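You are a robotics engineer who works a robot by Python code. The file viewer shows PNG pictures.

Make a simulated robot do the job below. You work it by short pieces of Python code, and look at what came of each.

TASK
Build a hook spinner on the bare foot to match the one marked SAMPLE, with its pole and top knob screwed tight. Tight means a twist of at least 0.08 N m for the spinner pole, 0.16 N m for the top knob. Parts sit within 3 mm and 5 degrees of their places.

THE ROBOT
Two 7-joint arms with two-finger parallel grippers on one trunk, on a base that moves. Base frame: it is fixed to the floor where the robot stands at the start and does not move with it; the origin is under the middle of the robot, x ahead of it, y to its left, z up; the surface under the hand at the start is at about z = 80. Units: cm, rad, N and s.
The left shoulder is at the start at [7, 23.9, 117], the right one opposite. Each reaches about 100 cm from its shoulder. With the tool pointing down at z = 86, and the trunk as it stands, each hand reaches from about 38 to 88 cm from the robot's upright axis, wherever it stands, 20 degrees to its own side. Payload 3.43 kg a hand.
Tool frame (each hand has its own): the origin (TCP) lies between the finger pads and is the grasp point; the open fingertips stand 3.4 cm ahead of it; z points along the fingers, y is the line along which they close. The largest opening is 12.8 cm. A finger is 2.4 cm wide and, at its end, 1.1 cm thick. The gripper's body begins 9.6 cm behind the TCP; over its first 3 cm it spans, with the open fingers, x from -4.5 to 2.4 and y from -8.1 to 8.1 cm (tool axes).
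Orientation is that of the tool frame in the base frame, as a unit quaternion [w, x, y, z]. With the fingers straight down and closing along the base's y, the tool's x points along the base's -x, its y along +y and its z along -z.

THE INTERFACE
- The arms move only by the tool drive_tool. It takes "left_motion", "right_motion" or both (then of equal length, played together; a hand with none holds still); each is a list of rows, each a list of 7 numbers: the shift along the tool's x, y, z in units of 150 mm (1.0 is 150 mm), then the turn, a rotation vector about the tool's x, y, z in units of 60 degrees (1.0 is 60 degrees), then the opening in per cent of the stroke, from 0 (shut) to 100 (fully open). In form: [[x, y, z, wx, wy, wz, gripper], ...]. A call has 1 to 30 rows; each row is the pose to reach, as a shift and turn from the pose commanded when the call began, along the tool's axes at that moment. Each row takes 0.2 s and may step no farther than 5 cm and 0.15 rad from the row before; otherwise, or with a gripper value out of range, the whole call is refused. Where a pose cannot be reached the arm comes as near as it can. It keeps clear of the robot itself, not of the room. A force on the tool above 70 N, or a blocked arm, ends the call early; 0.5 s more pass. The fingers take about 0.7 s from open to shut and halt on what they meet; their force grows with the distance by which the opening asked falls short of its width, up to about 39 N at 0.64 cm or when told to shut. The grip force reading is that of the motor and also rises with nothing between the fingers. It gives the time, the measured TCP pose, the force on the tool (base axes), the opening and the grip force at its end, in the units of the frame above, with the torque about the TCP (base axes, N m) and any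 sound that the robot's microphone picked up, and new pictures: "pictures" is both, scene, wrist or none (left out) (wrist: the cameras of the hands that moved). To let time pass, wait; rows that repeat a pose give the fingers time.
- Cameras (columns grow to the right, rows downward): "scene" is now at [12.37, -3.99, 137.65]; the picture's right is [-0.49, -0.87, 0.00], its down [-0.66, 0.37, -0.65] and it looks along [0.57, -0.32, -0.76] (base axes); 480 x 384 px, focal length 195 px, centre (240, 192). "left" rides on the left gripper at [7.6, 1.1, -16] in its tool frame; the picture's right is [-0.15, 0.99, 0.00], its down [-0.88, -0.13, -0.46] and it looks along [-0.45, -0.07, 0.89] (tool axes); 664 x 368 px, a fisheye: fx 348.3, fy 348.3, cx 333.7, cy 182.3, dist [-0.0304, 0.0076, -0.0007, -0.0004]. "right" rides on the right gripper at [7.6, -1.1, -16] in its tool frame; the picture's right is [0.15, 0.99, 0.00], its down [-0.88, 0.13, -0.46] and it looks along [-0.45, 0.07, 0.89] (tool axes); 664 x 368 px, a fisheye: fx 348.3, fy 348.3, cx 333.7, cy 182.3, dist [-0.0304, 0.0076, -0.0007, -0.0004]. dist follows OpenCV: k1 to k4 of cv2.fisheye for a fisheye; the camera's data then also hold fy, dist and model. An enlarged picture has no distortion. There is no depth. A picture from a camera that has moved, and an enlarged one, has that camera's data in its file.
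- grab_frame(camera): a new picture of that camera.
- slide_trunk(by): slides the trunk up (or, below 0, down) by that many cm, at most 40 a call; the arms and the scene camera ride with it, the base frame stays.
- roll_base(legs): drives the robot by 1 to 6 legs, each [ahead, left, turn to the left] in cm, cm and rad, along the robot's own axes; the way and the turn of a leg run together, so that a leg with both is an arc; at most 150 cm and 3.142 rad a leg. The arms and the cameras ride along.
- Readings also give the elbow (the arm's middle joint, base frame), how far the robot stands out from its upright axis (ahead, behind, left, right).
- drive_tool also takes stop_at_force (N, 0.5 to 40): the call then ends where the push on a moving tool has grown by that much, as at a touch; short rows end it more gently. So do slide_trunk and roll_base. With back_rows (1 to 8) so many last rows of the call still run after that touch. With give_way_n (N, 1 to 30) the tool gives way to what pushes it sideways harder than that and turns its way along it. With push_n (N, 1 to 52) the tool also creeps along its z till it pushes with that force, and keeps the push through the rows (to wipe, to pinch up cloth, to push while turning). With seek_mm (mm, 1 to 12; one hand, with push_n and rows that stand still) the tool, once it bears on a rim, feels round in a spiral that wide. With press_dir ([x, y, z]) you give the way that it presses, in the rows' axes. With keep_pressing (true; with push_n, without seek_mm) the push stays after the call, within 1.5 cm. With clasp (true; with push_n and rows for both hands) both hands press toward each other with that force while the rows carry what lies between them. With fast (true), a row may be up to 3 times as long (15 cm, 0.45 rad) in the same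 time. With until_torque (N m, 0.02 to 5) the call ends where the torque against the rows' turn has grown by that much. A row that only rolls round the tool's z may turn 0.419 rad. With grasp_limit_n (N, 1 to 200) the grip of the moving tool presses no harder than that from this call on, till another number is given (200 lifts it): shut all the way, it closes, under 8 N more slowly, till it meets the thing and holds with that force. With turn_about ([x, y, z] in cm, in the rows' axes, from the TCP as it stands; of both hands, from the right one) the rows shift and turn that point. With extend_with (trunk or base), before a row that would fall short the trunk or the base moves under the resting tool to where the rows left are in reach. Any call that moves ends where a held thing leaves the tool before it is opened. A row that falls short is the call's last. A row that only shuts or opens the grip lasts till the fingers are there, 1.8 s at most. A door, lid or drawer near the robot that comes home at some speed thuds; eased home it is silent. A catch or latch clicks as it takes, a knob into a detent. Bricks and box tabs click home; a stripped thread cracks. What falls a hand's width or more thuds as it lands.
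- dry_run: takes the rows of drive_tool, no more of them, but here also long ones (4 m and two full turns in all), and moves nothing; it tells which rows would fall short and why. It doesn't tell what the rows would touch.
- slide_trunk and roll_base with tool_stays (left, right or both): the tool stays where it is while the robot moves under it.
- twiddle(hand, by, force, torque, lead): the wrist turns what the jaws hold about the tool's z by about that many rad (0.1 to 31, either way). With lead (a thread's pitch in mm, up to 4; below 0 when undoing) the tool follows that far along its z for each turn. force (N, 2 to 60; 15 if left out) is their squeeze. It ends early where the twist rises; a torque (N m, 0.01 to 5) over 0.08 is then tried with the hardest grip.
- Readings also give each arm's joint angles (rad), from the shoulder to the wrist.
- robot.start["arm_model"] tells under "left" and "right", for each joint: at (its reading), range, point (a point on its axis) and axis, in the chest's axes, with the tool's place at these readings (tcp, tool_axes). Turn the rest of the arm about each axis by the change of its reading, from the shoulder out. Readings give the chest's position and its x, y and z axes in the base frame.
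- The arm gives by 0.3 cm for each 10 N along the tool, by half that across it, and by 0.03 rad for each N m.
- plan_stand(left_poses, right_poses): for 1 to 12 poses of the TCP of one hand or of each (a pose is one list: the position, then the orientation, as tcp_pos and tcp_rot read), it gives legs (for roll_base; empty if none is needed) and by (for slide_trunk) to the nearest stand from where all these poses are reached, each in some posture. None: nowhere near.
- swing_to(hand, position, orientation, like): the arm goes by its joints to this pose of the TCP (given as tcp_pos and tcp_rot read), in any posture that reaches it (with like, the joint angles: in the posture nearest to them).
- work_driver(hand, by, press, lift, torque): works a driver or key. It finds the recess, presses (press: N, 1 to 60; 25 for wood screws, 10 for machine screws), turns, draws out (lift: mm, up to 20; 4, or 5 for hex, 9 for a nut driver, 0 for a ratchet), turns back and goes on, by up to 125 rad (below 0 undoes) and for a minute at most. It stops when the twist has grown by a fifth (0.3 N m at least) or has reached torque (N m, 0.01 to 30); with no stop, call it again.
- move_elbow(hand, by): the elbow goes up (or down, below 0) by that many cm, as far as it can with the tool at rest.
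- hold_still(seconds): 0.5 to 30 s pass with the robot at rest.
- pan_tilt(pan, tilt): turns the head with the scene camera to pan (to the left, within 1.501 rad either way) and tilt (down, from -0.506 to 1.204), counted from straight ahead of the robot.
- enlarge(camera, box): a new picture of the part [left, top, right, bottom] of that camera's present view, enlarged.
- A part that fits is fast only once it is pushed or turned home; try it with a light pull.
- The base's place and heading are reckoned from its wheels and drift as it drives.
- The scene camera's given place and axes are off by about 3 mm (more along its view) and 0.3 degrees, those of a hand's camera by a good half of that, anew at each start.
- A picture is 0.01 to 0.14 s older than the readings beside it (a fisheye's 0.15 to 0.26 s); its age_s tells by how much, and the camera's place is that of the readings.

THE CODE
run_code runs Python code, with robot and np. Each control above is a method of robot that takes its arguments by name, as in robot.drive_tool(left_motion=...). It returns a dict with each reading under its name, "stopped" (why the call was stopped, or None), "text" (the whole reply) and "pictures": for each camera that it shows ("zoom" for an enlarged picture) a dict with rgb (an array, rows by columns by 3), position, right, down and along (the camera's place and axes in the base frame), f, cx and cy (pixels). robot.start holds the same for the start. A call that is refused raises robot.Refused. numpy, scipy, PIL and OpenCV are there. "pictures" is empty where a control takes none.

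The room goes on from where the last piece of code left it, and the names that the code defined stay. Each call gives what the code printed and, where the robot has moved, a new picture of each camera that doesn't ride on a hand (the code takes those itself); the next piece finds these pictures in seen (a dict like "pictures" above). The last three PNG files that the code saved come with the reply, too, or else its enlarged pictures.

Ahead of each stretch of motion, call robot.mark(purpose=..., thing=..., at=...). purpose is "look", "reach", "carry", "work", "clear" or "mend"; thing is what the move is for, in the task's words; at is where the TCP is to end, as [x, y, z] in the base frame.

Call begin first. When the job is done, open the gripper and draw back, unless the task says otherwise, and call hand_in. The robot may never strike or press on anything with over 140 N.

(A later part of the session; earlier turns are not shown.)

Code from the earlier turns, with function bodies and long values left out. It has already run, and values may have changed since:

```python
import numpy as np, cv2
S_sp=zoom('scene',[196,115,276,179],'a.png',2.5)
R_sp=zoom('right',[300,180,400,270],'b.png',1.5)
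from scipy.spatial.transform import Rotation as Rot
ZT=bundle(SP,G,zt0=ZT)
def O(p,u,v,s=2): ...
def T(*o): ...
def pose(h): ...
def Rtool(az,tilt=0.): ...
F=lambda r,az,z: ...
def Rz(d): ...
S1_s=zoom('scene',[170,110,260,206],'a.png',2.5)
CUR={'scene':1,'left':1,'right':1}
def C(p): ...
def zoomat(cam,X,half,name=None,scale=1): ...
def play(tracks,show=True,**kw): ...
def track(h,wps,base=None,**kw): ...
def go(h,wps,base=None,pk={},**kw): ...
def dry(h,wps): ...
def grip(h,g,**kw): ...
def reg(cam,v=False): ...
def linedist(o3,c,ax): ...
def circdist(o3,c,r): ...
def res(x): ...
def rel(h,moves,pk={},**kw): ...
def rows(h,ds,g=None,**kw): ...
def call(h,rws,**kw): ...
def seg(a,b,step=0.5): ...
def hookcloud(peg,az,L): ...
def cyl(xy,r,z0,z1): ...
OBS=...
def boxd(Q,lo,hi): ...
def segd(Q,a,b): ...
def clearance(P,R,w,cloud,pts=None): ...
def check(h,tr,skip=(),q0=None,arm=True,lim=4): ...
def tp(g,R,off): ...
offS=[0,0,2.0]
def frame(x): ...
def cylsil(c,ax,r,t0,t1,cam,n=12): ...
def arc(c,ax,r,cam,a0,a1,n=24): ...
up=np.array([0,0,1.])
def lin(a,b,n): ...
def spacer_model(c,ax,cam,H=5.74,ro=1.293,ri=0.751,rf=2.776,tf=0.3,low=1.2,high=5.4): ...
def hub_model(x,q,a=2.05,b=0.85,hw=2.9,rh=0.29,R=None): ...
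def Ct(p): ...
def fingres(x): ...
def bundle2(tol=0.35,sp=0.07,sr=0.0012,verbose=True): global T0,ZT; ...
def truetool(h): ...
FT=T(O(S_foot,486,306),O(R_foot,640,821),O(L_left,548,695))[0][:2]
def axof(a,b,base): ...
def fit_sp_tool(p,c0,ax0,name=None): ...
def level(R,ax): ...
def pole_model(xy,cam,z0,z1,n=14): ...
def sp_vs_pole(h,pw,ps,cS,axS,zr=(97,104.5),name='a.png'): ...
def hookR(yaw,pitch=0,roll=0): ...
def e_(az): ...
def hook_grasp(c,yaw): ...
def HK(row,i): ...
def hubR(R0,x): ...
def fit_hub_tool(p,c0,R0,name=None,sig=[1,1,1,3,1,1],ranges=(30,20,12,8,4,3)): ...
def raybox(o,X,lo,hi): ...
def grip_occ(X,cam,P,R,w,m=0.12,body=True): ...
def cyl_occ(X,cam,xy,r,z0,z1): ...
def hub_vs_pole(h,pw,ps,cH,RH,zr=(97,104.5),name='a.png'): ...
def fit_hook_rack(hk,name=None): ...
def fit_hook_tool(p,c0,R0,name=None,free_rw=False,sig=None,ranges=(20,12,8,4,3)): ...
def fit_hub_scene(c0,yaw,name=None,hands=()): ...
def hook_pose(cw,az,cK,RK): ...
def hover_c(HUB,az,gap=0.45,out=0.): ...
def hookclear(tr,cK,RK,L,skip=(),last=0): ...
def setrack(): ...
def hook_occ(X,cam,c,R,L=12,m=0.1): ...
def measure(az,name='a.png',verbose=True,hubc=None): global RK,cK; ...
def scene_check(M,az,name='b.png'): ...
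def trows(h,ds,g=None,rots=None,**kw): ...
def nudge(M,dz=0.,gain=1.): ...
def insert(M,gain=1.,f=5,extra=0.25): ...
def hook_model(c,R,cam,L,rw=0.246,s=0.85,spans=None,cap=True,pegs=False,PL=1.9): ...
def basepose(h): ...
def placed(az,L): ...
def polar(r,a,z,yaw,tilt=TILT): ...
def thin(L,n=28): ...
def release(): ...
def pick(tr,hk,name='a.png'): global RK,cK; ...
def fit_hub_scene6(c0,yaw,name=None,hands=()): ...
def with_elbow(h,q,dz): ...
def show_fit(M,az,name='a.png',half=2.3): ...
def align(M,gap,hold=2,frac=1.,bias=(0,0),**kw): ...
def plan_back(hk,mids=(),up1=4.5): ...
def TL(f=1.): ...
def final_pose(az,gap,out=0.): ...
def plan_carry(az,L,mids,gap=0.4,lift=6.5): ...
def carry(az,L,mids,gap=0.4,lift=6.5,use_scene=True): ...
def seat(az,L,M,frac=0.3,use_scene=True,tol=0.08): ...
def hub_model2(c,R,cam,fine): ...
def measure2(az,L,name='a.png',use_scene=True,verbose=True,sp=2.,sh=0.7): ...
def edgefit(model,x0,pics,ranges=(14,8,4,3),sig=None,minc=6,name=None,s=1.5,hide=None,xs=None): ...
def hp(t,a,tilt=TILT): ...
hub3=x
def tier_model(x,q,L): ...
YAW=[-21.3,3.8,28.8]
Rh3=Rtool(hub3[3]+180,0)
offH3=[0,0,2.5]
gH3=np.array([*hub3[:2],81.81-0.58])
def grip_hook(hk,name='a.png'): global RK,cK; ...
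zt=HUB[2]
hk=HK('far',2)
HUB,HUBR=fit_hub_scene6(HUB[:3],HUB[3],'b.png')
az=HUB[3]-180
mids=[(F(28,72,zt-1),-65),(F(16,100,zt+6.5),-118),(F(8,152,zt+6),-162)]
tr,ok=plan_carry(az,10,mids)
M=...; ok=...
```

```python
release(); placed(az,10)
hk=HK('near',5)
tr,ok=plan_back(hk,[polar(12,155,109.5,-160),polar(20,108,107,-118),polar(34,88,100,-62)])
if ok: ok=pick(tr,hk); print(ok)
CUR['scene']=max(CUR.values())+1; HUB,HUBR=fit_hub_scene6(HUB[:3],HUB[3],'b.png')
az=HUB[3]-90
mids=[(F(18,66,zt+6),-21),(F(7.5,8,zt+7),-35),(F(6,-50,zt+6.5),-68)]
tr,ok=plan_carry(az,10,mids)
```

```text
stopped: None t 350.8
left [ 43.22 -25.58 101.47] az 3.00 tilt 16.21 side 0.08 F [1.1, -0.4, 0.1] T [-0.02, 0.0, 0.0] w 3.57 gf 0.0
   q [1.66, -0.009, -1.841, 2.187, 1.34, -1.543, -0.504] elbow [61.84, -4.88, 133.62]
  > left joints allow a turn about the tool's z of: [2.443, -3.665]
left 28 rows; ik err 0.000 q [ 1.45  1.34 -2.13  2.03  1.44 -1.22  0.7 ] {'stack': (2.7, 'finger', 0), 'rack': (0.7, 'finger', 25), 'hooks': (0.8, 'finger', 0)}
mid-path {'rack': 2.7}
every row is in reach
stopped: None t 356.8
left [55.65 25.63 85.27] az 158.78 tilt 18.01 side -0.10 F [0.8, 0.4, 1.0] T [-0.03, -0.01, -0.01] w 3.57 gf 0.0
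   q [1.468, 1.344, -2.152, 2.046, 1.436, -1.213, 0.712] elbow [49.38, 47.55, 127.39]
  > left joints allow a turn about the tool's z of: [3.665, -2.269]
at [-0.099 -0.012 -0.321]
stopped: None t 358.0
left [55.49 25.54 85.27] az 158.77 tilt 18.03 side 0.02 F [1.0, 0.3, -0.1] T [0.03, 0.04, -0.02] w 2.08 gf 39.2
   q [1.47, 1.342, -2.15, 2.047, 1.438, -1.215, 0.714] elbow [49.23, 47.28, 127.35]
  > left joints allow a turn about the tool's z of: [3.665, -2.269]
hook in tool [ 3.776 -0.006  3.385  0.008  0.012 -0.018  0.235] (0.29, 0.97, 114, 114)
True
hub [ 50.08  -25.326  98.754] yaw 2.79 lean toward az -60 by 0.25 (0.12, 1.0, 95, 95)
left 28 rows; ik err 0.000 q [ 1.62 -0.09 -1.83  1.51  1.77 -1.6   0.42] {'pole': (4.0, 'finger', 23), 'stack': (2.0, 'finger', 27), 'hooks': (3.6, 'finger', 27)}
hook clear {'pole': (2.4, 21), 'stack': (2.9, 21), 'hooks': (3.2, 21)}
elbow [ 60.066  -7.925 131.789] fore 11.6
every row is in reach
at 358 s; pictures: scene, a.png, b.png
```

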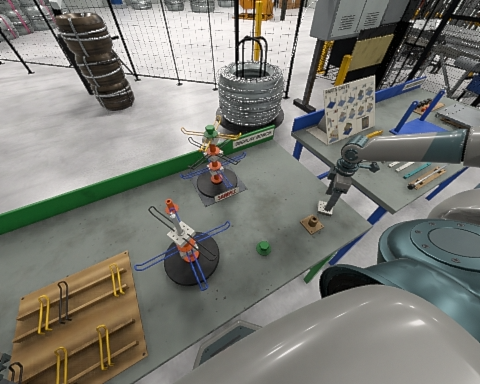

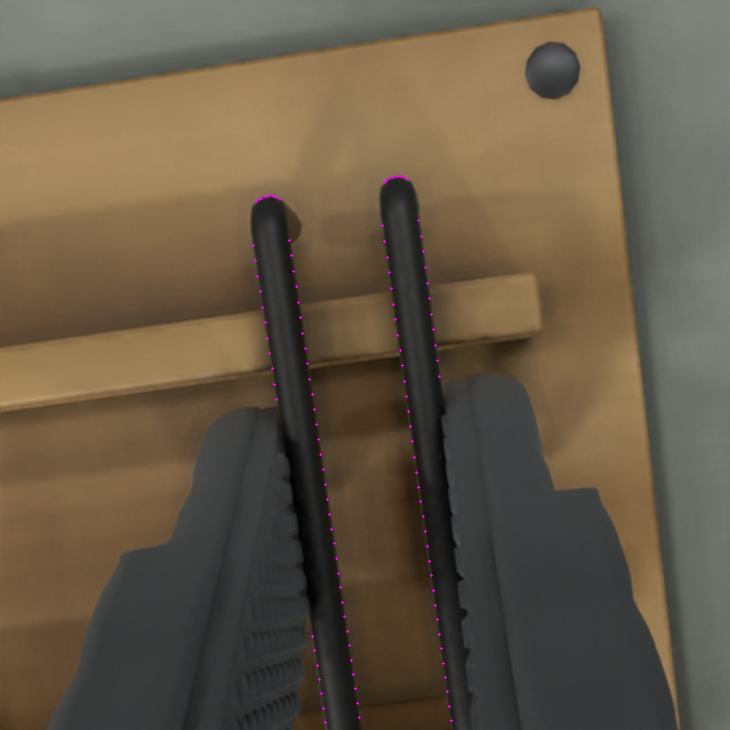

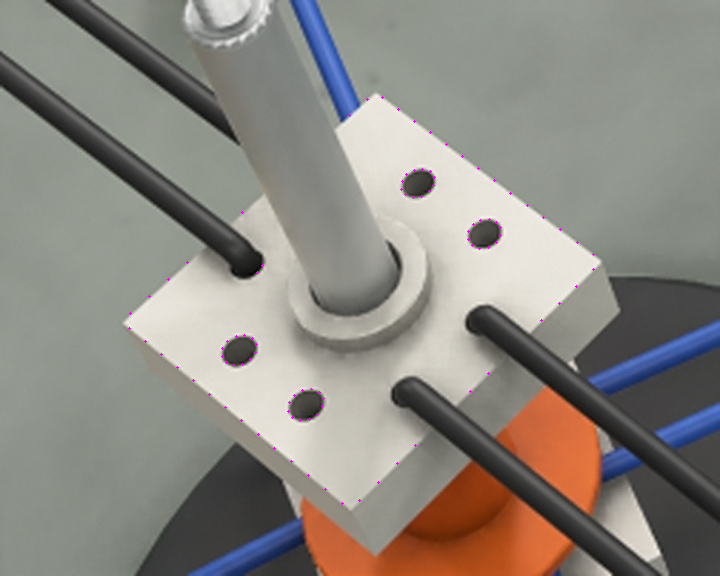

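```python
M=carry(az,10,mids)
if M: M,ok=seat(az,9.8,M); print(ok)
```

```text
left 28 rows; ik err 0.000 q [ 1.62 -0.09 -1.83  1.51  1.77 -1.6   0.42] {'pole': (4.0, 'finger', 23), 'stack': (2.0, 'finger', 27), 'hooks': (3.6, 'finger', 27)}
hook clear {'pole': (2.4, 21), 'stack': (2.9, 21), 'hooks': (3.2, 21)}
elbow [ 60.066  -7.925 131.789] fore 11.6
every row is in reach
stopped: None t 364.2
left [ 50.47 -31.99 103.28] az 92.94 tilt 18.15 side 0.06 F [0.0, 0.4, 0.5] T [-0.01, -0.01, -0.01] w 2.08 gf 38.9
   q [1.651, -0.07, -1.791, 1.56, 1.789, -1.63, 0.45] elbow [60.49, -7.47, 133.09]
  > left joints allow a turn about the tool's z of: [3.316, -2.793]
OFF [0.025 0.011 0.537] rel y/p/r [0.12 0.28 0.09] | hub d [-0.01 -0.06  0.01] [ 0.02 -0.25  0.14] | hook slip [0.01 0.   0.02] [-0.04  0.03  0.05] (0.19, 0.92, 378, 405)
stopped: None t 365.1
left [ 50.39 -32.03 102.86] az 92.92 tilt 18.15 side 0.22 F [0.1, -0.1, -0.4] T [-0.02, -0.02, 0.02] w 2.08 gf 39.6
   q [1.646, -0.07, -1.796, 1.56, 1.784, -1.627, 0.45] elbow [60.72, -7.36, 133.01]
  > left joints allow a turn about the tool's z of: [3.316, -2.793]
OFF [-0.045  0.021  0.123] rel y/p/r [0.2  0.25 0.25] | hub d [-0.09  0.   -0.04] [-0.07 -0.24  0.03] | hook slip [0.02 0.   0.  ] [-0.02  0.04 -0.01] (0.21, 0.92, 364, 392)
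stopped: None t 367.9
left [ 50.15 -31.97 100.93] az 92.93 tilt 18.23 side 0.14 F [0.7, -0.6, 1.9] T [0.1, 0.02, -0.03] w 2.08 gf 39.7
   q [1.625, -0.077, -1.826, 1.552, 1.766, -1.599, 0.449] elbow [60.17, -7.76, 131.96]
  > left joints allow a turn about the tool's z of: [3.316, -2.793]
OFF [-0.039 -0.031 -1.777] rel y/p/r [ 0.21  0.35 -0.09] | hub d [ 0.03 -0.09  0.05] [-0.15 -0.    0.37] | hook slip [-0.   -0.   -0.05] [-0.06  0.3   0.02] (0.22, 0.93, 307, 328)
True
at 368 s; pictures: scene, a.png
```

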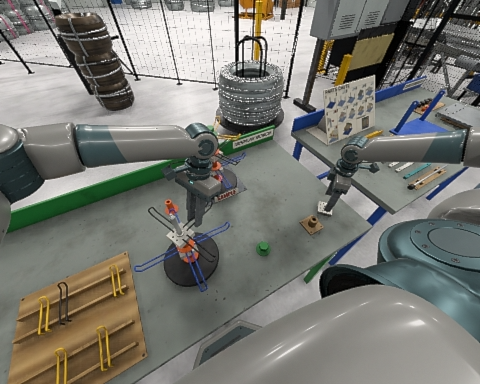

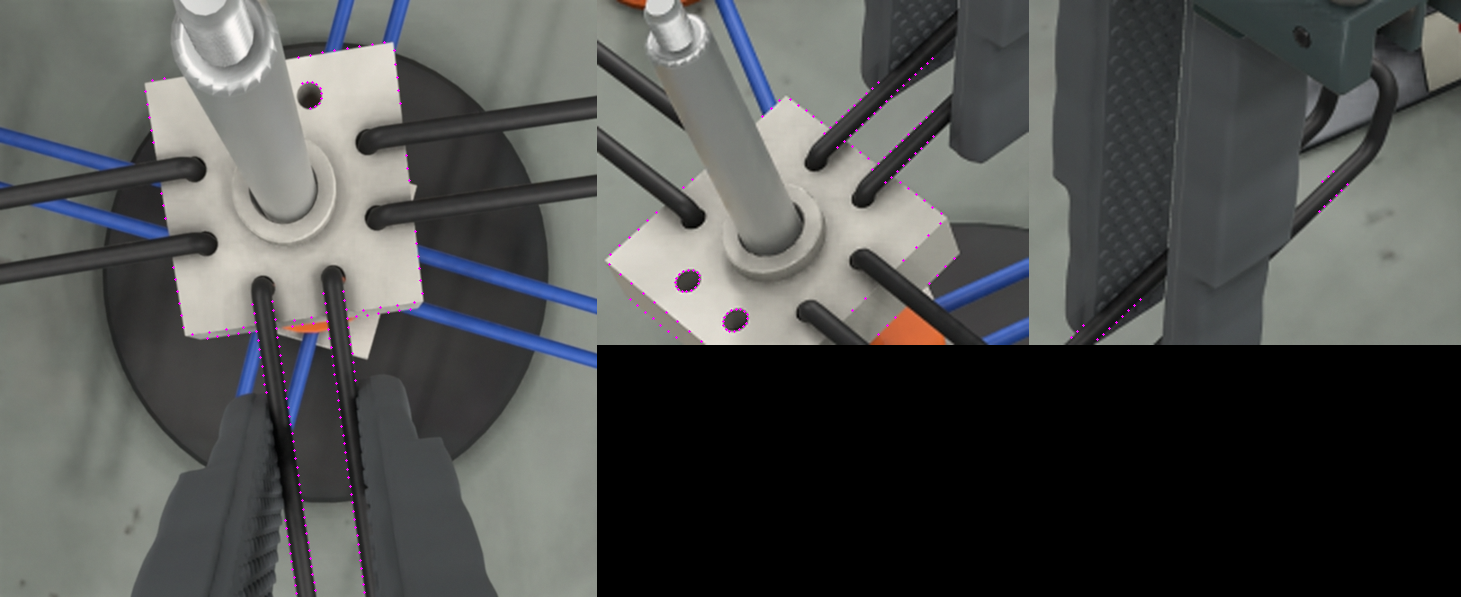

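```python
release(); placed(az,10)
hk=HK('far',3)
tr,ok=plan_back(hk,[polar(10.5,-48,109.5,-65),polar(11.5,2,109.5,-36),polar(20,48,104,-21)])
if ok: ok=pick(tr,hk); print(ok)
CUR['scene']=max(CUR.values())+1; HUB,HUBR=fit_hub_scene6(HUB[:3],HUB[3],'b.png')
az=HUB[3]-270
mids=[(F(30,55,zt-3),-68),(F(21,42,zt+4),-125),(F(15,45,zt+6.5),-180),(F(8.5,68,zt+6.3),-235)]
tr,ok=plan_carry(az,10,mids)
```

```text
stopped: None t 368.7
left [ 50.21 -31.99 100.74] az 92.79 tilt 17.99 side 0.03 F [0.1, -0.1, -0.4] T [0.0, 0.02, 0.0] w 3.56 gf 0.0
   q [1.623, -0.073, -1.826, 1.557, 1.761, -1.592, 0.449] elbow [60.4, -7.54, 131.69]
  > left joints allow a turn about the tool's z of: [3.316, -2.793]
left 24 rows; ik err 0.000 q [ 1.44  0.91 -2.    1.67  1.66 -1.27  0.72] {'stack': (2.1, 'finger', 0), 'rack': (0.7, 'finger', 21), 'hooks': (0.6, 'finger', 0)}
mid-path {'rack': 2.7}
every row is in reach
stopped: None t 374.1
left [67.9  10.2  85.49] az 158.77 tilt 18.03 side 0.02 F [-0.1, 0.4, -0.1] T [-0.01, 0.01, 0.01] w 3.56 gf 0.1
   q [1.428, 0.916, -1.99, 1.681, 1.644, -1.276, 0.73] elbow [61.04, 33.25, 125.16]
  > left joints allow a turn about the tool's z of: [3.665, -2.269]
at [ 0.033  0.047 -0.027]
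stopped: None t 374.6
left [67.91 10.18 85.51] az 158.89 tilt 18.01 side -0.08 F [0.9, 0.5, 1.3] T [0.0, -0.02, 0.04] w 2.1 gf 39.3
   q [1.428, 0.916, -1.99, 1.681, 1.644, -1.278, 0.73] elbow [61.04, 33.25, 125.16]
  > left joints allow a turn about the tool's z of: [3.665, -2.269]
hook in tool [ 3.787  0.02   3.736 -0.278  0.04  -0.018  0.236] (0.24, 0.98, 114, 114)
True
hub [ 50.098 -25.343  98.769] yaw 2.63 lean toward az -85 by 3.07 (0.1, 1.0, 63, 63)
left 40 rows; ik err 0.000 q [ 1.73  0.47 -1.97  2.32  1.24 -1.02 -2.36] {'pole': (3.8, 'finger', 35), 'stack': (2.0, 'finger', 39), 'rack': (1.7, 'finger', 0), 'hooks': (3.4, 'finger', 39)}
hook clear {'pole': (1.9, 33), 'stack': (2.7, 33), 'rack': (2.8, 0), 'hooks': (2.9, 33)}
elbow [ 65.725  15.306 135.584] fore 13.7
left hand would fall short: row 19, 20, 21, 22, 23, 24, 25, 26, 27, 28, 29 (row 19: joint 3, 7 at its end (1 is at the shoulder); short by 0.4 cm and 1.449 rad; another posture of the arm reaches the last pose; with extend_with the robot looks for a place from which the rows are in reach)
at 375 s; pictures: scene, a.png, b.png
```

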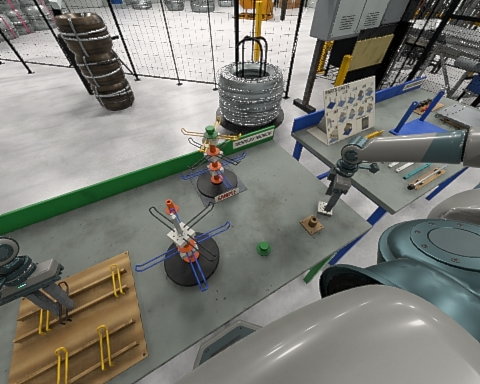

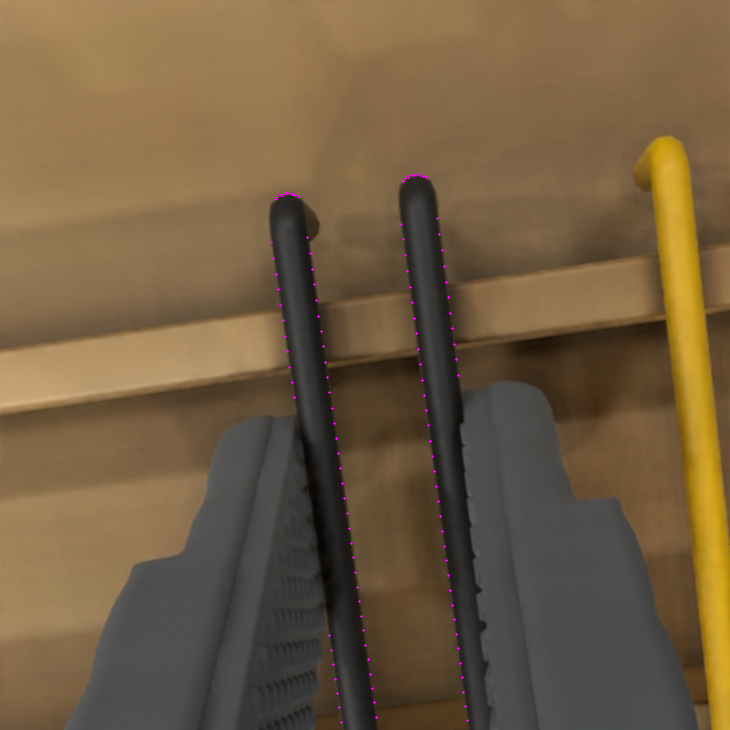

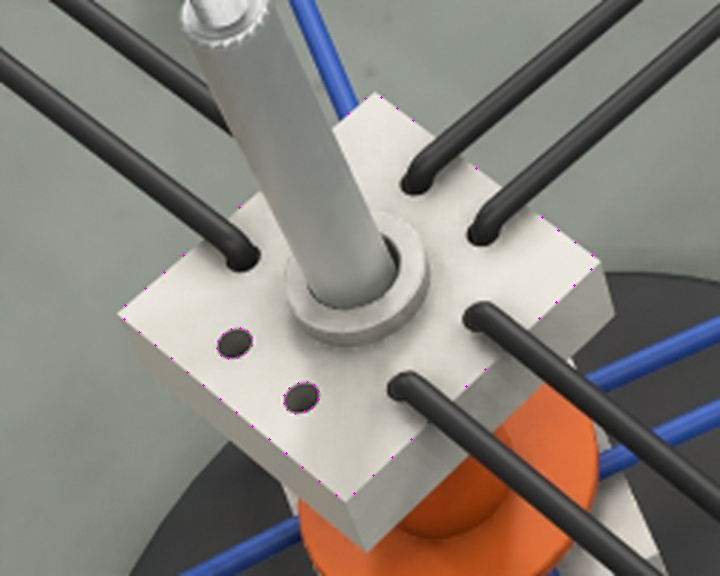

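```python
def torows(P0,R0,poses):
    out=[]; prev=np.zeros(3)
    for P,R,g in poses:
        rv=Rot.from_matrix(R0.T@R).as_rotvec(); n=np.linalg.norm(rv)
        if n>1e-6:
            alt=rv*(1-2*np.pi/n)
            if np.linalg.norm(alt-prev)<np.linalg.norm(rv-prev): rv=alt
        prev=rv; out.append([*map(float,R0.T@(P-P0)/15),*map(float,rv/np.radians(60)),float(g)])
    return out
tr,ok=plan_carry(az,10,mids); print(ok)
```

```text
left 40 rows; ik err 0.000 q [ 1.73  0.47 -1.97  2.32  1.24 -1.02 -2.36] {'pole': (3.8, 'finger', 35), 'stack': (2.0, 'finger', 39), 'rack': (1.7, 'finger', 0), 'hooks': (3.4, 'finger', 39)}
hook clear {'pole': (1.9, 33), 'stack': (2.7, 33), 'rack': (2.8, 0), 'hooks': (2.9, 33)}
elbow [ 65.725  15.306 135.584] fore 13.7
every row is in reach
True
at 375 s; pictures: scene
```

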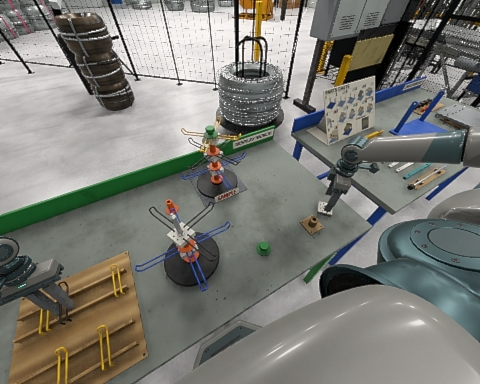

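```python
M=carry(az,10,mids,use_scene=False)
if M: M,ok=seat(az,9.8,M,use_scene=False); print(ok)
```

```text
left 40 rows; ik err 0.000 q [ 1.73  0.47 -1.97  2.32  1.24 -1.02 -2.36] {'pole': (3.8, 'finger', 35), 'stack': (2.0, 'finger', 39), 'rack': (1.7, 'finger', 0), 'hooks': (3.4, 'finger', 39)}
hook clear {'pole': (1.9, 33), 'stack': (2.7, 33), 'rack': (2.8, 0), 'hooks': (2.9, 33)}
elbow [ 65.725  15.306 135.584] fore 13.7
every row is in reach
stopped: None t 383.5
left [ 49.75 -18.57 103.76] az 272.68 tilt 16.35 side 0.14 F [0.1, 1.2, -0.1] T [-0.04, -0.02, -0.02] w 2.1 gf 39.0
   q [1.78, 0.489, -1.944, 2.353, 1.3, -1.033, -2.368] elbow [65.57, 15.68, 137.28]
  > left joints allow a turn about the tool's z of: [0.698, -5.585]
OFF [ 0.144 -0.009  0.384] rel y/p/r [-0.03  1.66 -0.05] | hub d [ 0.11  0.14 -0.01] [ 0.02 -0.37 -0.02] | hook slip [ 0.01 -0.02  0.01] [ 0.14 -0.02 -0.02] (0.14, 0.89, 154, 166)
stopped: None t 384.4
left [ 49.74 -18.74 103.44] az 272.76 tilt 16.34 side 0.15 F [0.6, 0.8, -0.5] T [-0.01, -0.03, 0.0] w 2.1 gf 39.0
   q [1.773, 0.485, -1.946, 2.347, 1.293, -1.031, -2.367] elbow [65.5, 15.62, 137.25]
  > left joints allow a turn about the tool's z of: [1.047, -5.585]
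OFF [ 0.001 -0.029  0.149] rel y/p/r [ 0.03  1.66 -0.02] | hub d [-0.05  0.   -0.06] [ 0.07 -0.25 -0.12] | hook slip [ 0.01 -0.03  0.01] [ 0.17 -0.02 -0.02] (0.14, 0.89, 155, 166)
stopped: None t 387.4
left [ 49.71 -18.59 101.51] az 272.69 tilt 16.43 side 0.06 F [-0.1, -0.3, 0.4] T [-0.05, 0.0, -0.01] w 2.1 gf 38.8
   q [1.73, 0.483, -1.97, 2.342, 1.227, -1.028, -2.349] elbow [65.8, 15.62, 135.37]
  > left joints allow a turn about the tool's z of: [1.047, -5.76]
OFF [ 0.088  0.014 -1.646] rel y/p/r [ 4.05 -3.96  2.48] | hub d [-0.17  0.1   0.  ] [ 0.16  5.92 -2.53] | hook slip [ 0.01 -0.07 -0.03] [4.13 0.52 0.  ] (0.64, 0.47, 116, 168)
True
at 387 s; pictures: scene, a.png
```

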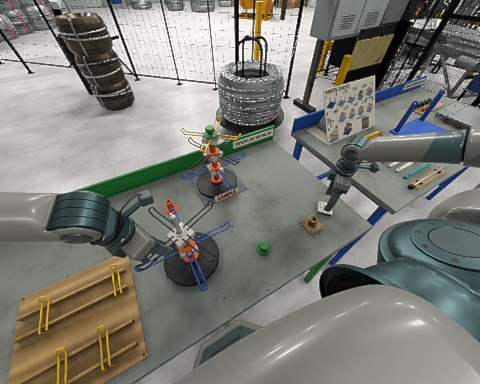

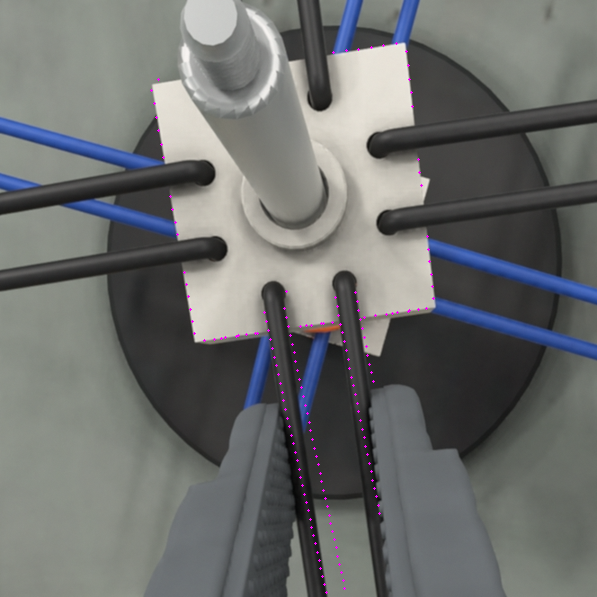

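```python
release(); placed(az,10)
sp1=T(O(S_sp,532,512,2.5),O(R_sp,522,651,1.5),O(S1_s,125,894,2.5))[0]; print(sp1)
g1=np.array([*sp1[:2],ZT+4.25]); R1s=Rtool(68,-32); Pg=tp(g1,R1s,offS)
P0,R0=basepose('left')
tL=track('left',[(P0+[0,0,5],R0,30),(F(15,62,109.5),Rtool(-42,8),34),(F(24,22,104),Rtool(15,-12),38),(Pg-R1s[:,2]*10+[0,0,1],Rtool(62,-30),38),(Pg-R1s[:,2]*5.5,R1s,38)],base=(P0,R0),vmax=4.3,wmax=0.138)
tL[2].append(tL[2][-1])
q=check('left',tL,lim=7); check('left',(0,0,[(Pg,R1s,33)]),q0=q,lim=7)
print({n:round(float(min(clearance(P,R,g*.128,OBS[n])[0] for P,R,g in tL[2][3:])),1) for n in('hooks','pole','stack')})
t=dry('left',[(w[0],w[1]) for w in thin(tL[2])]+[(Pg,R1s)]); print(t)
```

```text
stopped: None t 388.0
left [ 49.66 -18.71 101.42] az 272.76 tilt 16.34 side 0.15 F [0.3, -0.3, -0.8] T [-0.02, -0.06, 0.01] w 3.6 gf 0.0
   q [1.731, 0.482, -1.969, 2.342, 1.23, -1.028, -2.351] elbow [65.65, 15.75, 135.48]
  > left joints allow a turn about the tool's z of: [1.047, -5.76]
[ 73.725 -34.162  85.819]
left 26 rows; ik err 0.000 q [ 1.43  0.33 -1.9   1.13  2.13 -0.82 -1.06] {'pole': (4.0, 'finger', 0), 'sp1': (3.0, 'finger', 24), 'stack': (2.4, 'finger', 0), 'hooks': (0.8, 'finger', 0)}
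left 1 rows; ik err 0.000 q [ 1.35  0.24 -1.9   1.01  2.13 -0.8  -1.1 ] {'sp1': (0.8, 'finger', 0), 'hooks': (4.8, 'body', 0)}
{'hooks': 4.7, 'pole': 4.9, 'stack': 6.4}
every row is in reach
at 388 s; pictures: scene
```

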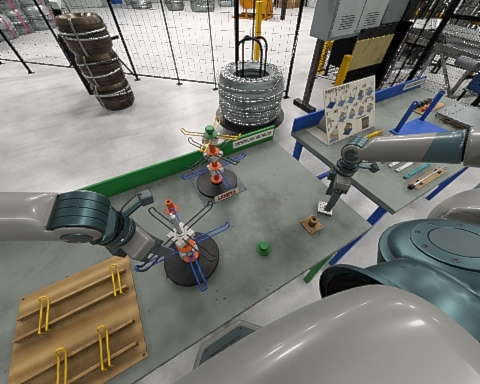

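```python
robot.mark(purpose='reach',thing='spacer',at=[*map(float,Pg)])
r=play({'left':tL})
p=zoomat('left',g1-[0,0,1.2],5)
x,st=edgefit(lambda x,q:spacer_model(x[:3],up,q['position']),[*g1[:2],ZT],[(p['rgb'],C(p))],ranges=(24,14,8,4,3),sig=[1,1,0.1],name='a.png',s=0.8); print(x,st); sp1b=x.copy()
if not r['stopped'] and st[1]>0.6 and np.linalg.norm(x[:2]-g1[:2])<0.6:
    B=truetool('left'); g1=np.array([*x[:2],x[2]+4.25])
    r=go('left',[(tp(g1,R1s,offS),R1s,33)],base=B,pk=dict(vmax=1.5))
    r=grip('left',0,grasp_limit_n=25)
    Pt,Rt=basepose('left'); ax0=Rt.T@up; c0=Rt.T@(np.array([*sp1b[:2],ZT])-Pt); c0[1]=0
    p=zoomat('left',g1-[0,0,1],4.8); cS,axS=fit_sp_tool(p,c0,ax0,'b.png')
    del OBS['sp1']
    CUR['scene']=max(CUR.values())+1; S10=zoomat('scene',[*FT,97],15,'c.png',2); HUB,HUBR=fit_hub_scene6(HUB[:3],HUB[3])
    Rs2=level(Rtool(105,-32),axS); top=np.array([*FT,109.5]); Rm=Rtool(80,-32)
    tL=track('left',[(Pt+[0.8,1,8],Rt,0),(tp([72,-29,106],Rm,cS),Rm,0),(tp(top+[7,0,2.6],Rs2,cS),Rtool(100,-32),0),(tp(top+[0,0,2.2],Rs2,cS),Rs2,0),(tp(top,Rs2,cS),Rs2,0)],base=(Pt,Rt),rnd=5,vmax=4.2)
    tL[2].extend([tL[2][-1]]*2)
    q=check('left',(0,0,[(P,R,19) for P,R,g in tL[2]]),lim=7)
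    dn=[(tp([*FT,z],Rs2,cS),Rs2) for z in (105,101,99.3)]; check('left',(0,0,[(P,R,19) for P,R in dn]),q0=q,lim=7)
    print('spacer clear',{n:round(min(np.linalg.norm(c-(P+R@cS),axis=1).min() for P,R,g in tL[2][:-6]),1) for n,c in OBS.items() if n in('pole','sample','hooks')})
    t=dry('left',[(w[0],w[1]) for w in thin(tL[2],24)]+dn); print(t)
```

```text
stopped: None t 393.5
left [ 75.31 -30.52  90.6 ] az 67.93 tilt -32.04 side -0.03 F [0.2, 0.4, 0.2] T [0.0, 0.0, -0.03] w 4.86 gf 0.0
   q [1.438, 0.335, -1.911, 1.154, 2.135, -0.813, -1.052] elbow [65.43, 9.4, 123.95]
  > left joints allow a turn about the tool's z of: [1.92, -4.363]
[ 73.654 -34.353  79.958] (0.39, 0.85, 102, 102)
stopped: None t 395.2
left [ 73.99 -33.33  85.7 ] az 67.69 tilt -32.05 side 0.04 F [0.2, 0.1, -0.2] T [0.04, 0.02, -0.02] w 4.26 gf 0.1
   q [1.342, 0.25, -1.885, 1.035, 2.105, -0.789, -1.086] elbow [64.15, 6.14, 120.06]
  > left joints allow a turn about the tool's z of: [1.92, -4.363]
stopped: None t 396.4
left [ 74.01 -33.35  85.67] az 68.03 tilt -32.03 side -0.05 F [0.2, -0.8, -1.1] T [0.01, -0.01, 0.02] w 2.5 gf 22.4
   q [1.342, 0.248, -1.885, 1.033, 2.103, -0.791, -1.079] elbow [64.2, 5.84, 120.1]
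  > left joints allow a turn about the tool's z of: [1.92, -4.363]
in hand [ 2.183 -0.019  5.336] axis turn deg [ 0.338 -0.3  ] (0.42, 0.89, 100, 102) top [-0.832 -0.002  0.451]
hub [ 50.08  -25.288  98.754] yaw 2.68 lean toward az -59 by 0.21 (0.09, 1.0, 41, 41)
left 17 rows; ik err 0.000 q [ 2.27  0.32 -2.18  2.38  1.13 -0.61  1.35] {'pole': (2.7, 'finger', 14), 'hooks': (5.4, 'body', 0)}
left 3 rows; ik err 0.000 q [ 1.97  0.3  -2.22  2.38  0.77 -0.78  1.51] {'pole': (0.5, 'finger', 0), 'stack': (3.0, 'finger', 2), 'hooks': (2.5, 'finger', 2)}
spacer clear {'sample': np.float64(11.1), 'pole': np.float64(8.5), 'hooks': np.float64(8.2)}
every row is in reach
at 396 s; pictures: scene, a.png, b.png, c.png
```

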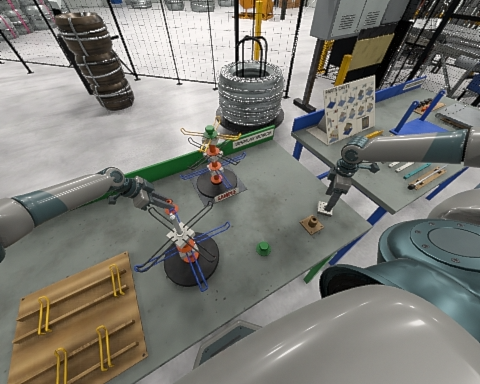

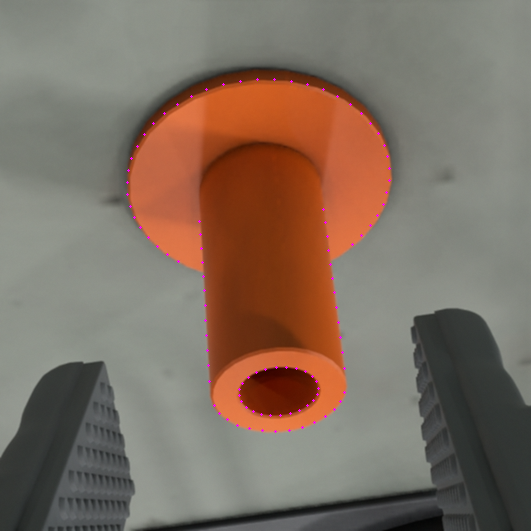

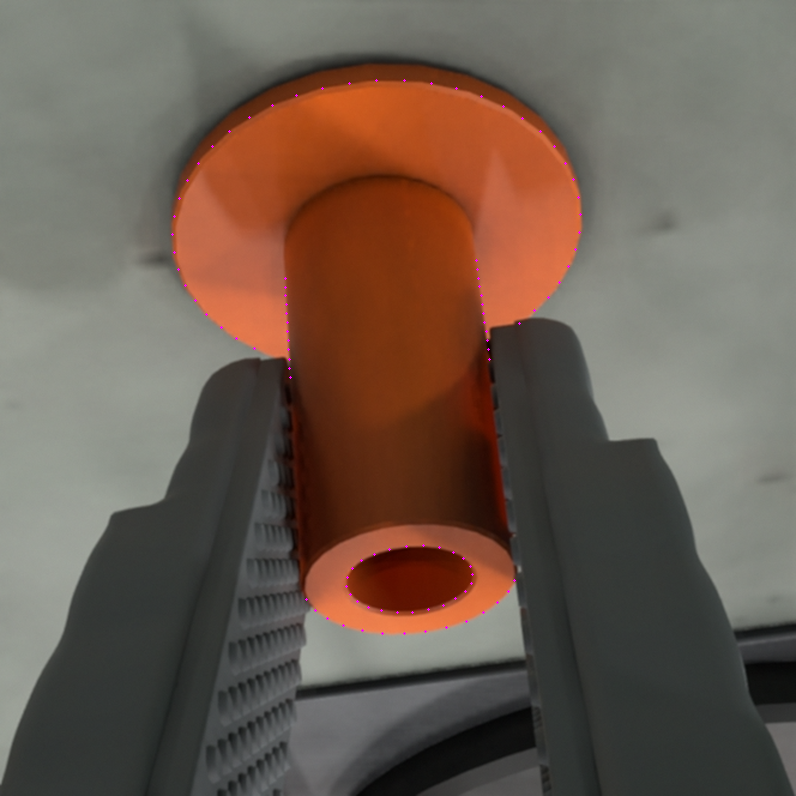

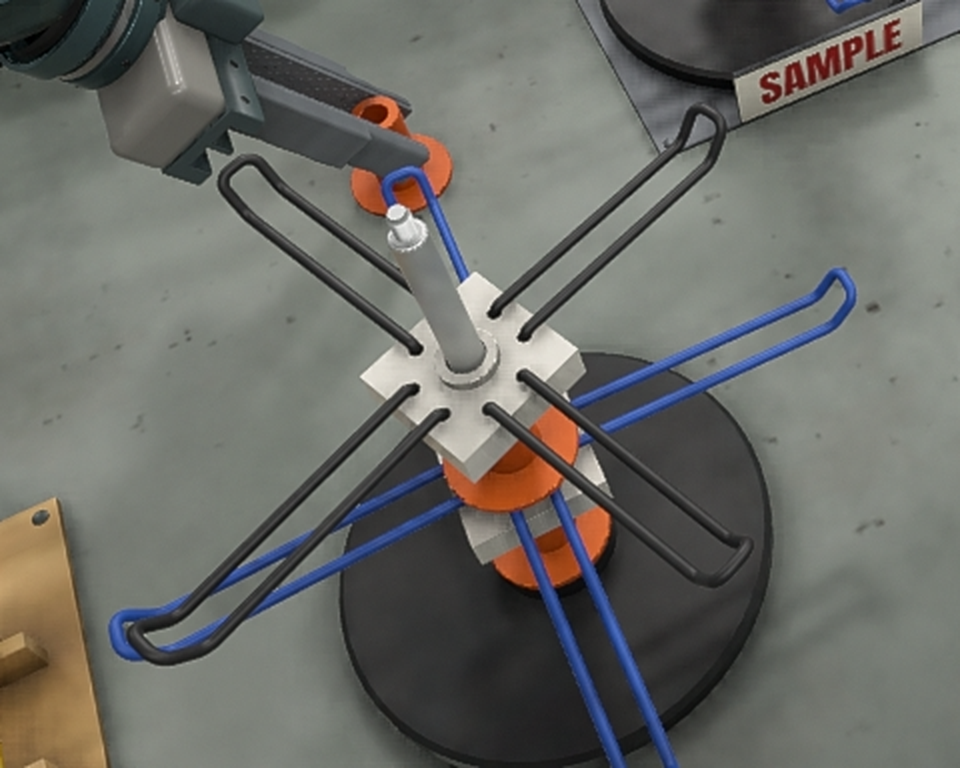

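```python
robot.mark(purpose='carry',thing='spacer',at=[*map(float,dn[-1][0])])
r=play({'left':tL}); CUR['scene']=max(CUR.values())+1
L6=zoomat('left',[*FT,109],6); S6=zoomat('scene',[*FT,109],5)
c,a=sp_vs_pole('left',L6,S6,cS,axS,zr=(100,104.5))
```

```text
stopped: None t 400.0
left [ 49.65 -24.62 115.27] az 104.88 tilt -31.82 side 0.32 F [-1.4, -0.2, -0.1] T [0.03, 0.01, -0.07] w 2.5 gf 22.4
   q [2.183, 0.372, -2.075, 2.402, 1.164, -0.735, 1.3] elbow [60.05, 13.21, 152.8]
  > left joints allow a turn about the tool's z of: [5.411, -1.92]
fit [ 49.965 -25.428 109.448] slip [-0.004  0.001 -0.017] cam [ 0.069 -0.058 -0.075] [0.013 0.009 0.007] lean deg [-0.112 -0.134] (0.37, 0.83, 178, 180) OFFSET [-0.114 -0.14 ]
at 400 s; pictures: scene, a.png
```

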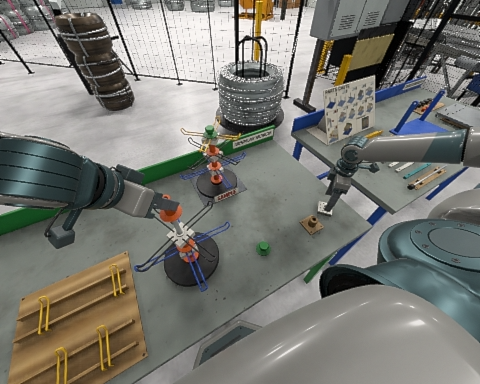

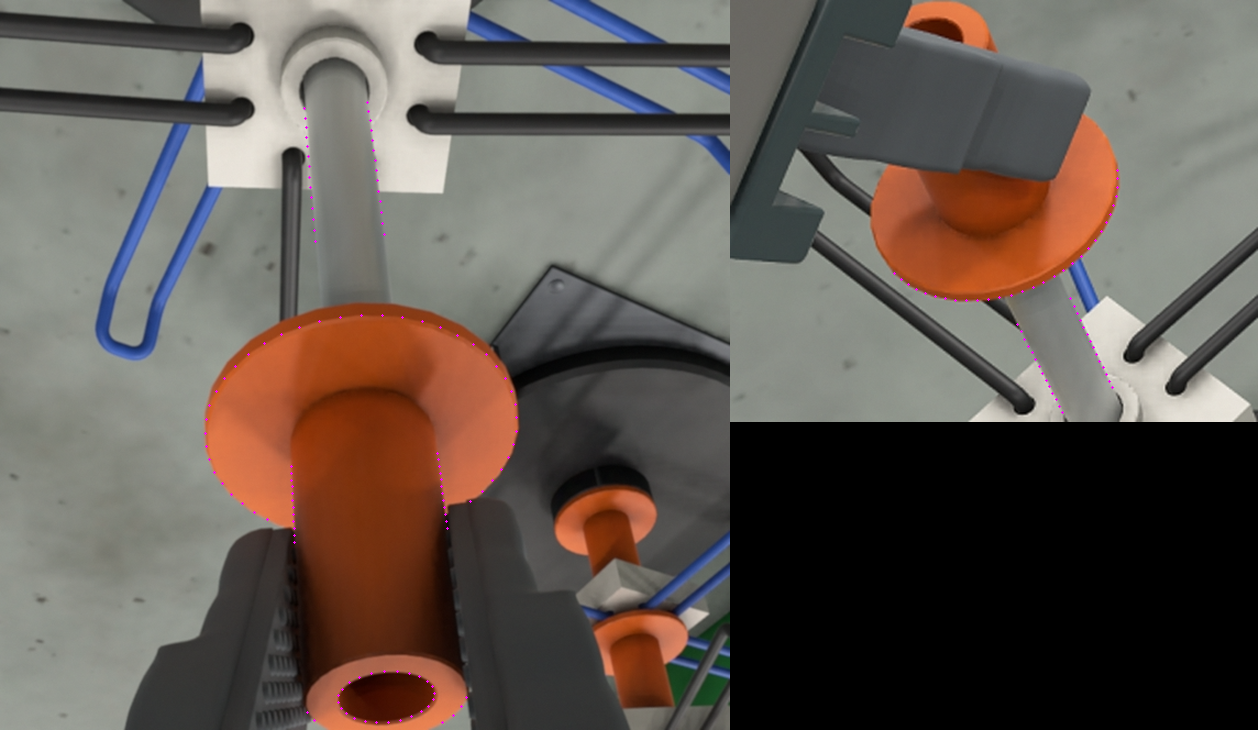

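```python
d=np.r_[FT-c[:2],0]*0.9; D=c[2]-99.35
r=rows('left',[d*0.7+[0,0,-0.15]]+[d+[0,0,-z] for z in [0.45,0.85,1.25,1.55,1.8,2.05,2.3,2.6,3.0]+list(np.linspace(3.6,D-0.7,9))+[D-0.4,D-0.2,D,D+0.2,D+0.35]],stop_at_force=4.5)
Pt,Rt=basepose('left'); cc=Pt+Rt@cS; print(cc)
L6=zoomat('left',cc+[0,0,2],6,'a.png',1); S6=zoomat('scene',cc+[0,0,1],5,'b.png',1.5)
```

```text
stopped: stopped in row 19 (left hand): the force on the tool changed by as much as was asked; the commanded pose now lies on the row's line, as far along as the tool got t 405.2
left [ 49.81 -24.26 106.45] az 104.99 tilt -32.15 side 0.08 F [-0.9, -2.8, -0.8] T [-0.08, 0.01, -0.02] w 2.5 gf 22.6
   q [1.936, 0.367, -2.117, 2.41, 0.846, -0.85, 1.419] elbow [63.97, 11.46, 143.45]
  > left joints allow a turn about the tool's z of: [5.236, -2.443]
  > stopped in row 19 (left hand): the force on the tool changed by as much as was asked; the commanded pose now lies on the row's line, as far along as the tool got
[ 50.076 -25.248 100.775]
at 405 s; pictures: scene, a.png, b.png
```

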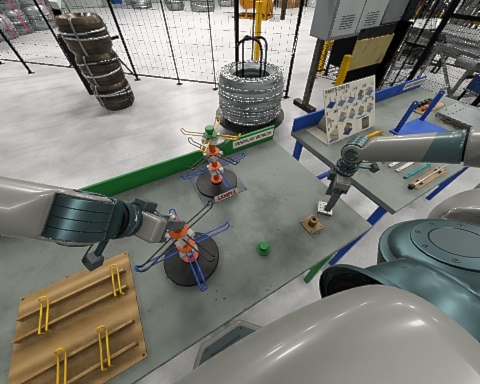

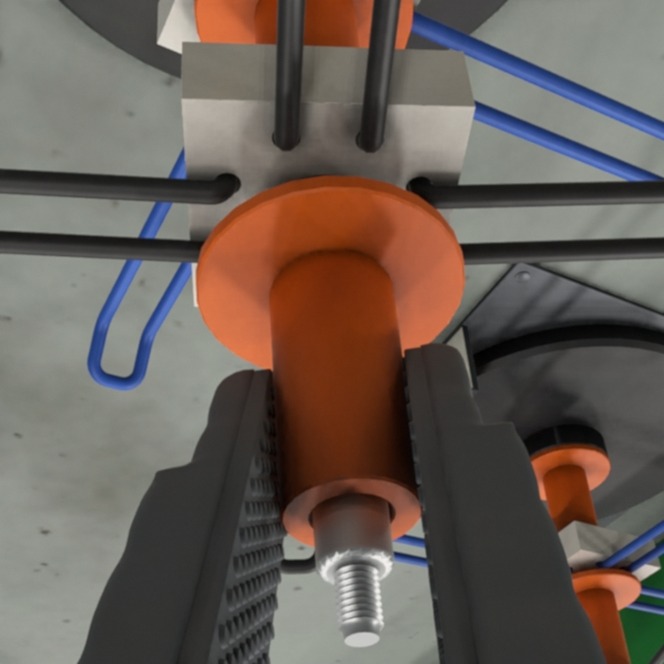

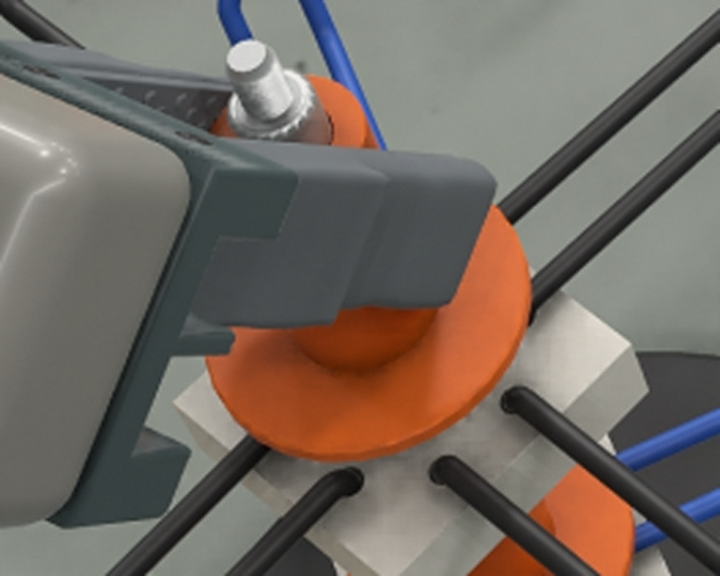

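```python
d=np.array([-0.02,-0.06,0]); D=cc[2]-99.35
r=rows('left',[d+[0,0,-z] for z in [0.2,0.55,0.9,D-0.25,D-0.05,D+0.15,D+0.35]],stop_at_force=4.5)
Pt,Rt=basepose('left'); cc=Pt+Rt@cS; print(cc)
L6=zoomat('left',cc+[0,0,2],6,'a.png',1)
```

```text
stopped: stopped in row 7 (left hand): the force on the tool changed by as much as was asked; the commanded pose now lies on the row's line, as far along as the tool got t 407.4
left [ 49.86 -24.37 105.14] az 104.88 tilt -32.17 side 0.28 F [-0.9, -2.8, 0.8] T [-0.08, 0.05, -0.01] w 2.5 gf 23.0
   q [1.895, 0.365, -2.122, 2.405, 0.805, -0.869, 1.426] elbow [64.36, 10.97, 141.92]
  > left joints allow a turn about the tool's z of: [5.236, -2.443]
  > stopped in row 7 (left hand): the force on the tool changed by as much as was asked; the commanded pose now lies on the row's line, as far along as the tool got
[ 50.143 -25.312  99.467]
at 407 s; pictures: scene, a.png
```

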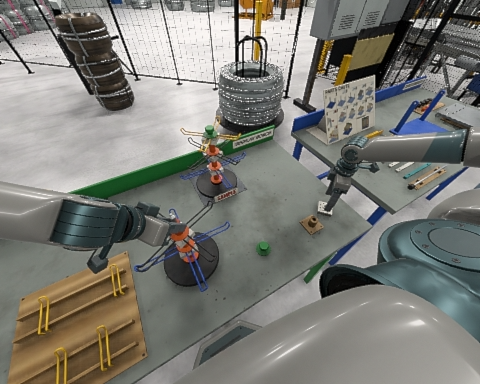

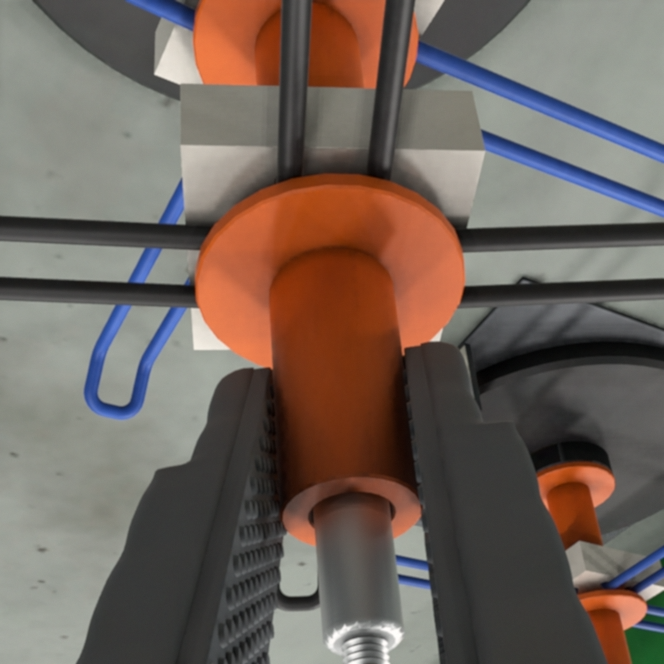

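```python
OBS['stack']=np.vstack([cyl(FT,1.3,83,105.2),cyl(FT,2.9,88.7,91.5),cyl(FT,2.9,97,99.7)])
robot.mark(purpose='clear',thing='spacer',at=[*map(float,pose('left')[0]+[-1,3.5,6])])
r=grip('left',36)
hk=HK('near',1); Pk,Rk=hook_grasp(hk['c'],hk['yaw'])
P0,R0=basepose('left')
tL=track('left',[(P0+[-0.8,3.4,5.5],Rtool(107,-27),36),(F(16,80,110),Rtool(125,-6),32),(Pk+[1.5,-3,15],Rtool(150,12),28),(Pk+[0,0,7],Rk,28),(Pk+[0,0,2.8],Rk,28)],base=(P0,R0),rnd=3.5,vmax=4.3,wmax=0.138)
tL[2].extend([(Pk+[0,0,z],Rk,28) for z in (1.9,1.1,0.4,0)])
check('left',tL,lim=6); t=dry('left',[(w[0],w[1]) for w in thin(tL[2])]); print(t)
R4=zoomat('right',gH3,5.5)
x,st=edgefit(lambda x,q:hub_model(x,q),hub3,[(R4['rgb'],C(R4))],ranges=(24,14,8,4,3),name='a.png',s=0.8); print(x,st)
B=truetool('right'); hub3=x; gH3=np.array([*x[:2],x[2]-0.55]); Pg3=tp(gH3,Rh3,offH3)
tR=track('right',[(Pg3,Rh3,58)],base=B,vmax=0.4)
if t.startswith('every') and st[1]>0.8:
    robot.mark(purpose='reach',thing='hub',at=[*map(float,Pg3)])
    r=play({'left':tL,'right':tR})
    if not r['stopped']:
        r=grip('right',0,grasp_limit_n=25)
        Pt,Rt=basepose('right'); R7=zoomat('right',gH3,5.5); c0=Rt.T@(hub3[:3]-Pt); c0[1]=0
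        cH,RH,st=fit_hub_tool(R7,c0,Rt.T@Rz(hub3[3]),'b.png')
        Rh2=Rz(YAW[2]-0.5)@RH.T; top=np.array([*FT,109.0+0.55+1.8]); Rm=Rtool(204,0)
        tR=track('right',[(Pt+[0,0,9],Rt,0),(tp([38,-48,109],Rm,cH),Rm,0),(tp(top+[-3,-6,2.4],Rh2,cH),Rh2,0),(tp(top+[0,0,2.2],Rh2,cH),Rh2,0),(tp(top,Rh2,cH),Rh2,0)],base=(Pt,Rt),rnd=5,vmax=4.2)
        tR[2].extend([tR[2][-1]]*2)
        q=check('right',(0,0,[(P,R,45) for P,R,g in tR[2]]),lim=8)
        dn=[(tp([*FT,z],Rh2,cH),Rh2) for z in (109,106.9)]; check('right',(0,0,[(P,R,62) for P,R in dn]),q0=q,lim=8)
        t=dry('right',[(w[0],w[1]) for w in thin(tR[2],25)]+dn); print(t)
```

```text
stopped: None t 408.0
left [ 49.85 -24.22 105.08] az 104.97 tilt -31.57 side 0.41 F [-0.1, 0.4, -1.1] T [-0.02, 0.01, 0.03] w 4.59 gf 0.1
   q [1.902, 0.358, -2.126, 2.4, 0.822, -0.867, 1.421] elbow [64.45, 10.96, 142.05]
  > left joints allow a turn about the tool's z of: [5.236, -2.443]
left 18 rows; ik err 0.000 q [ 1.7   0.71 -2.57  2.23  1.42 -0.83  1.41] {'pole': (1.5, 'finger', 0), 'stack': (0.9, 'finger', 0), 'rack': (0.7, 'finger', 15), 'hooks': (3.7, 'finger', 0)}
every row is in reach
[ 21.507 -76.779  81.7    20.126] (0.1, 1.0, 152, 152)
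stopped: None t 412.0
left [48.39  6.88 85.67] az 158.88 tilt 18.25 side -0.01 F [0.1, -0.1, 0.1] T [-0.03, 0.0, -0.01] w 3.58 gf 0.1
   q [1.431, 0.902, -2.161, 2.243, 1.363, -1.15, 1.354] elbow [60.9, 33.23, 124.36]
right [ 21.51 -76.68  83.63] az 200.28 tilt -0.06 side 0.34 F [0.1, -0.2, 0.3] T [-0.02, -0.02, -0.02] w 7.47 gf 0.1
   q [1.021, 1.527, -1.669, 1.794, 1.381, -0.948, -0.394] elbow [-5.77, -72.71, 127.53]
  > left joints allow a turn about the tool's z of: [4.363, -1.571]
  > right joints allow a turn about the tool's z of: [3.316, -2.618]
stopped: None t 413.1
right [ 21.48 -76.63  83.66] az 200.28 tilt -0.04 side 0.23 F [-0.5, -0.3, 0.1] T [-0.01, 0.0, 0.02] w 5.77 gf 23.7
   q [1.021, 1.529, -1.669, 1.798, 1.379, -0.946, -0.393] elbow [-5.77, -72.41, 127.43]
  > right joints allow a turn about the tool's z of: [3.316, -2.618]
hub in tool [-0.118  0.008  1.976  0.05  -0.009  0.127] (0.14, 1.0, 152, 152)
right 22 rows; ik err 0.000 q [ 1.56  0.36 -1.38  2.08  1.66 -1.74  0.86] {'pole': (2.3, 'finger', 19), 'holder': (4.6, 'finger', 0), 'stack': (5.2, 'finger', 21)}
right 2 rows; ik err 0.000 q [ 1.5   0.37 -1.43  2.09  1.57 -1.7   0.86] {'pole': (3.2, 'finger', 0), 'stack': (2.7, 'finger', 1), 'hooks': (6.5, 'finger', 1)}
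every row is in reach
at 413 s; pictures: scene, a.png, b.png
```

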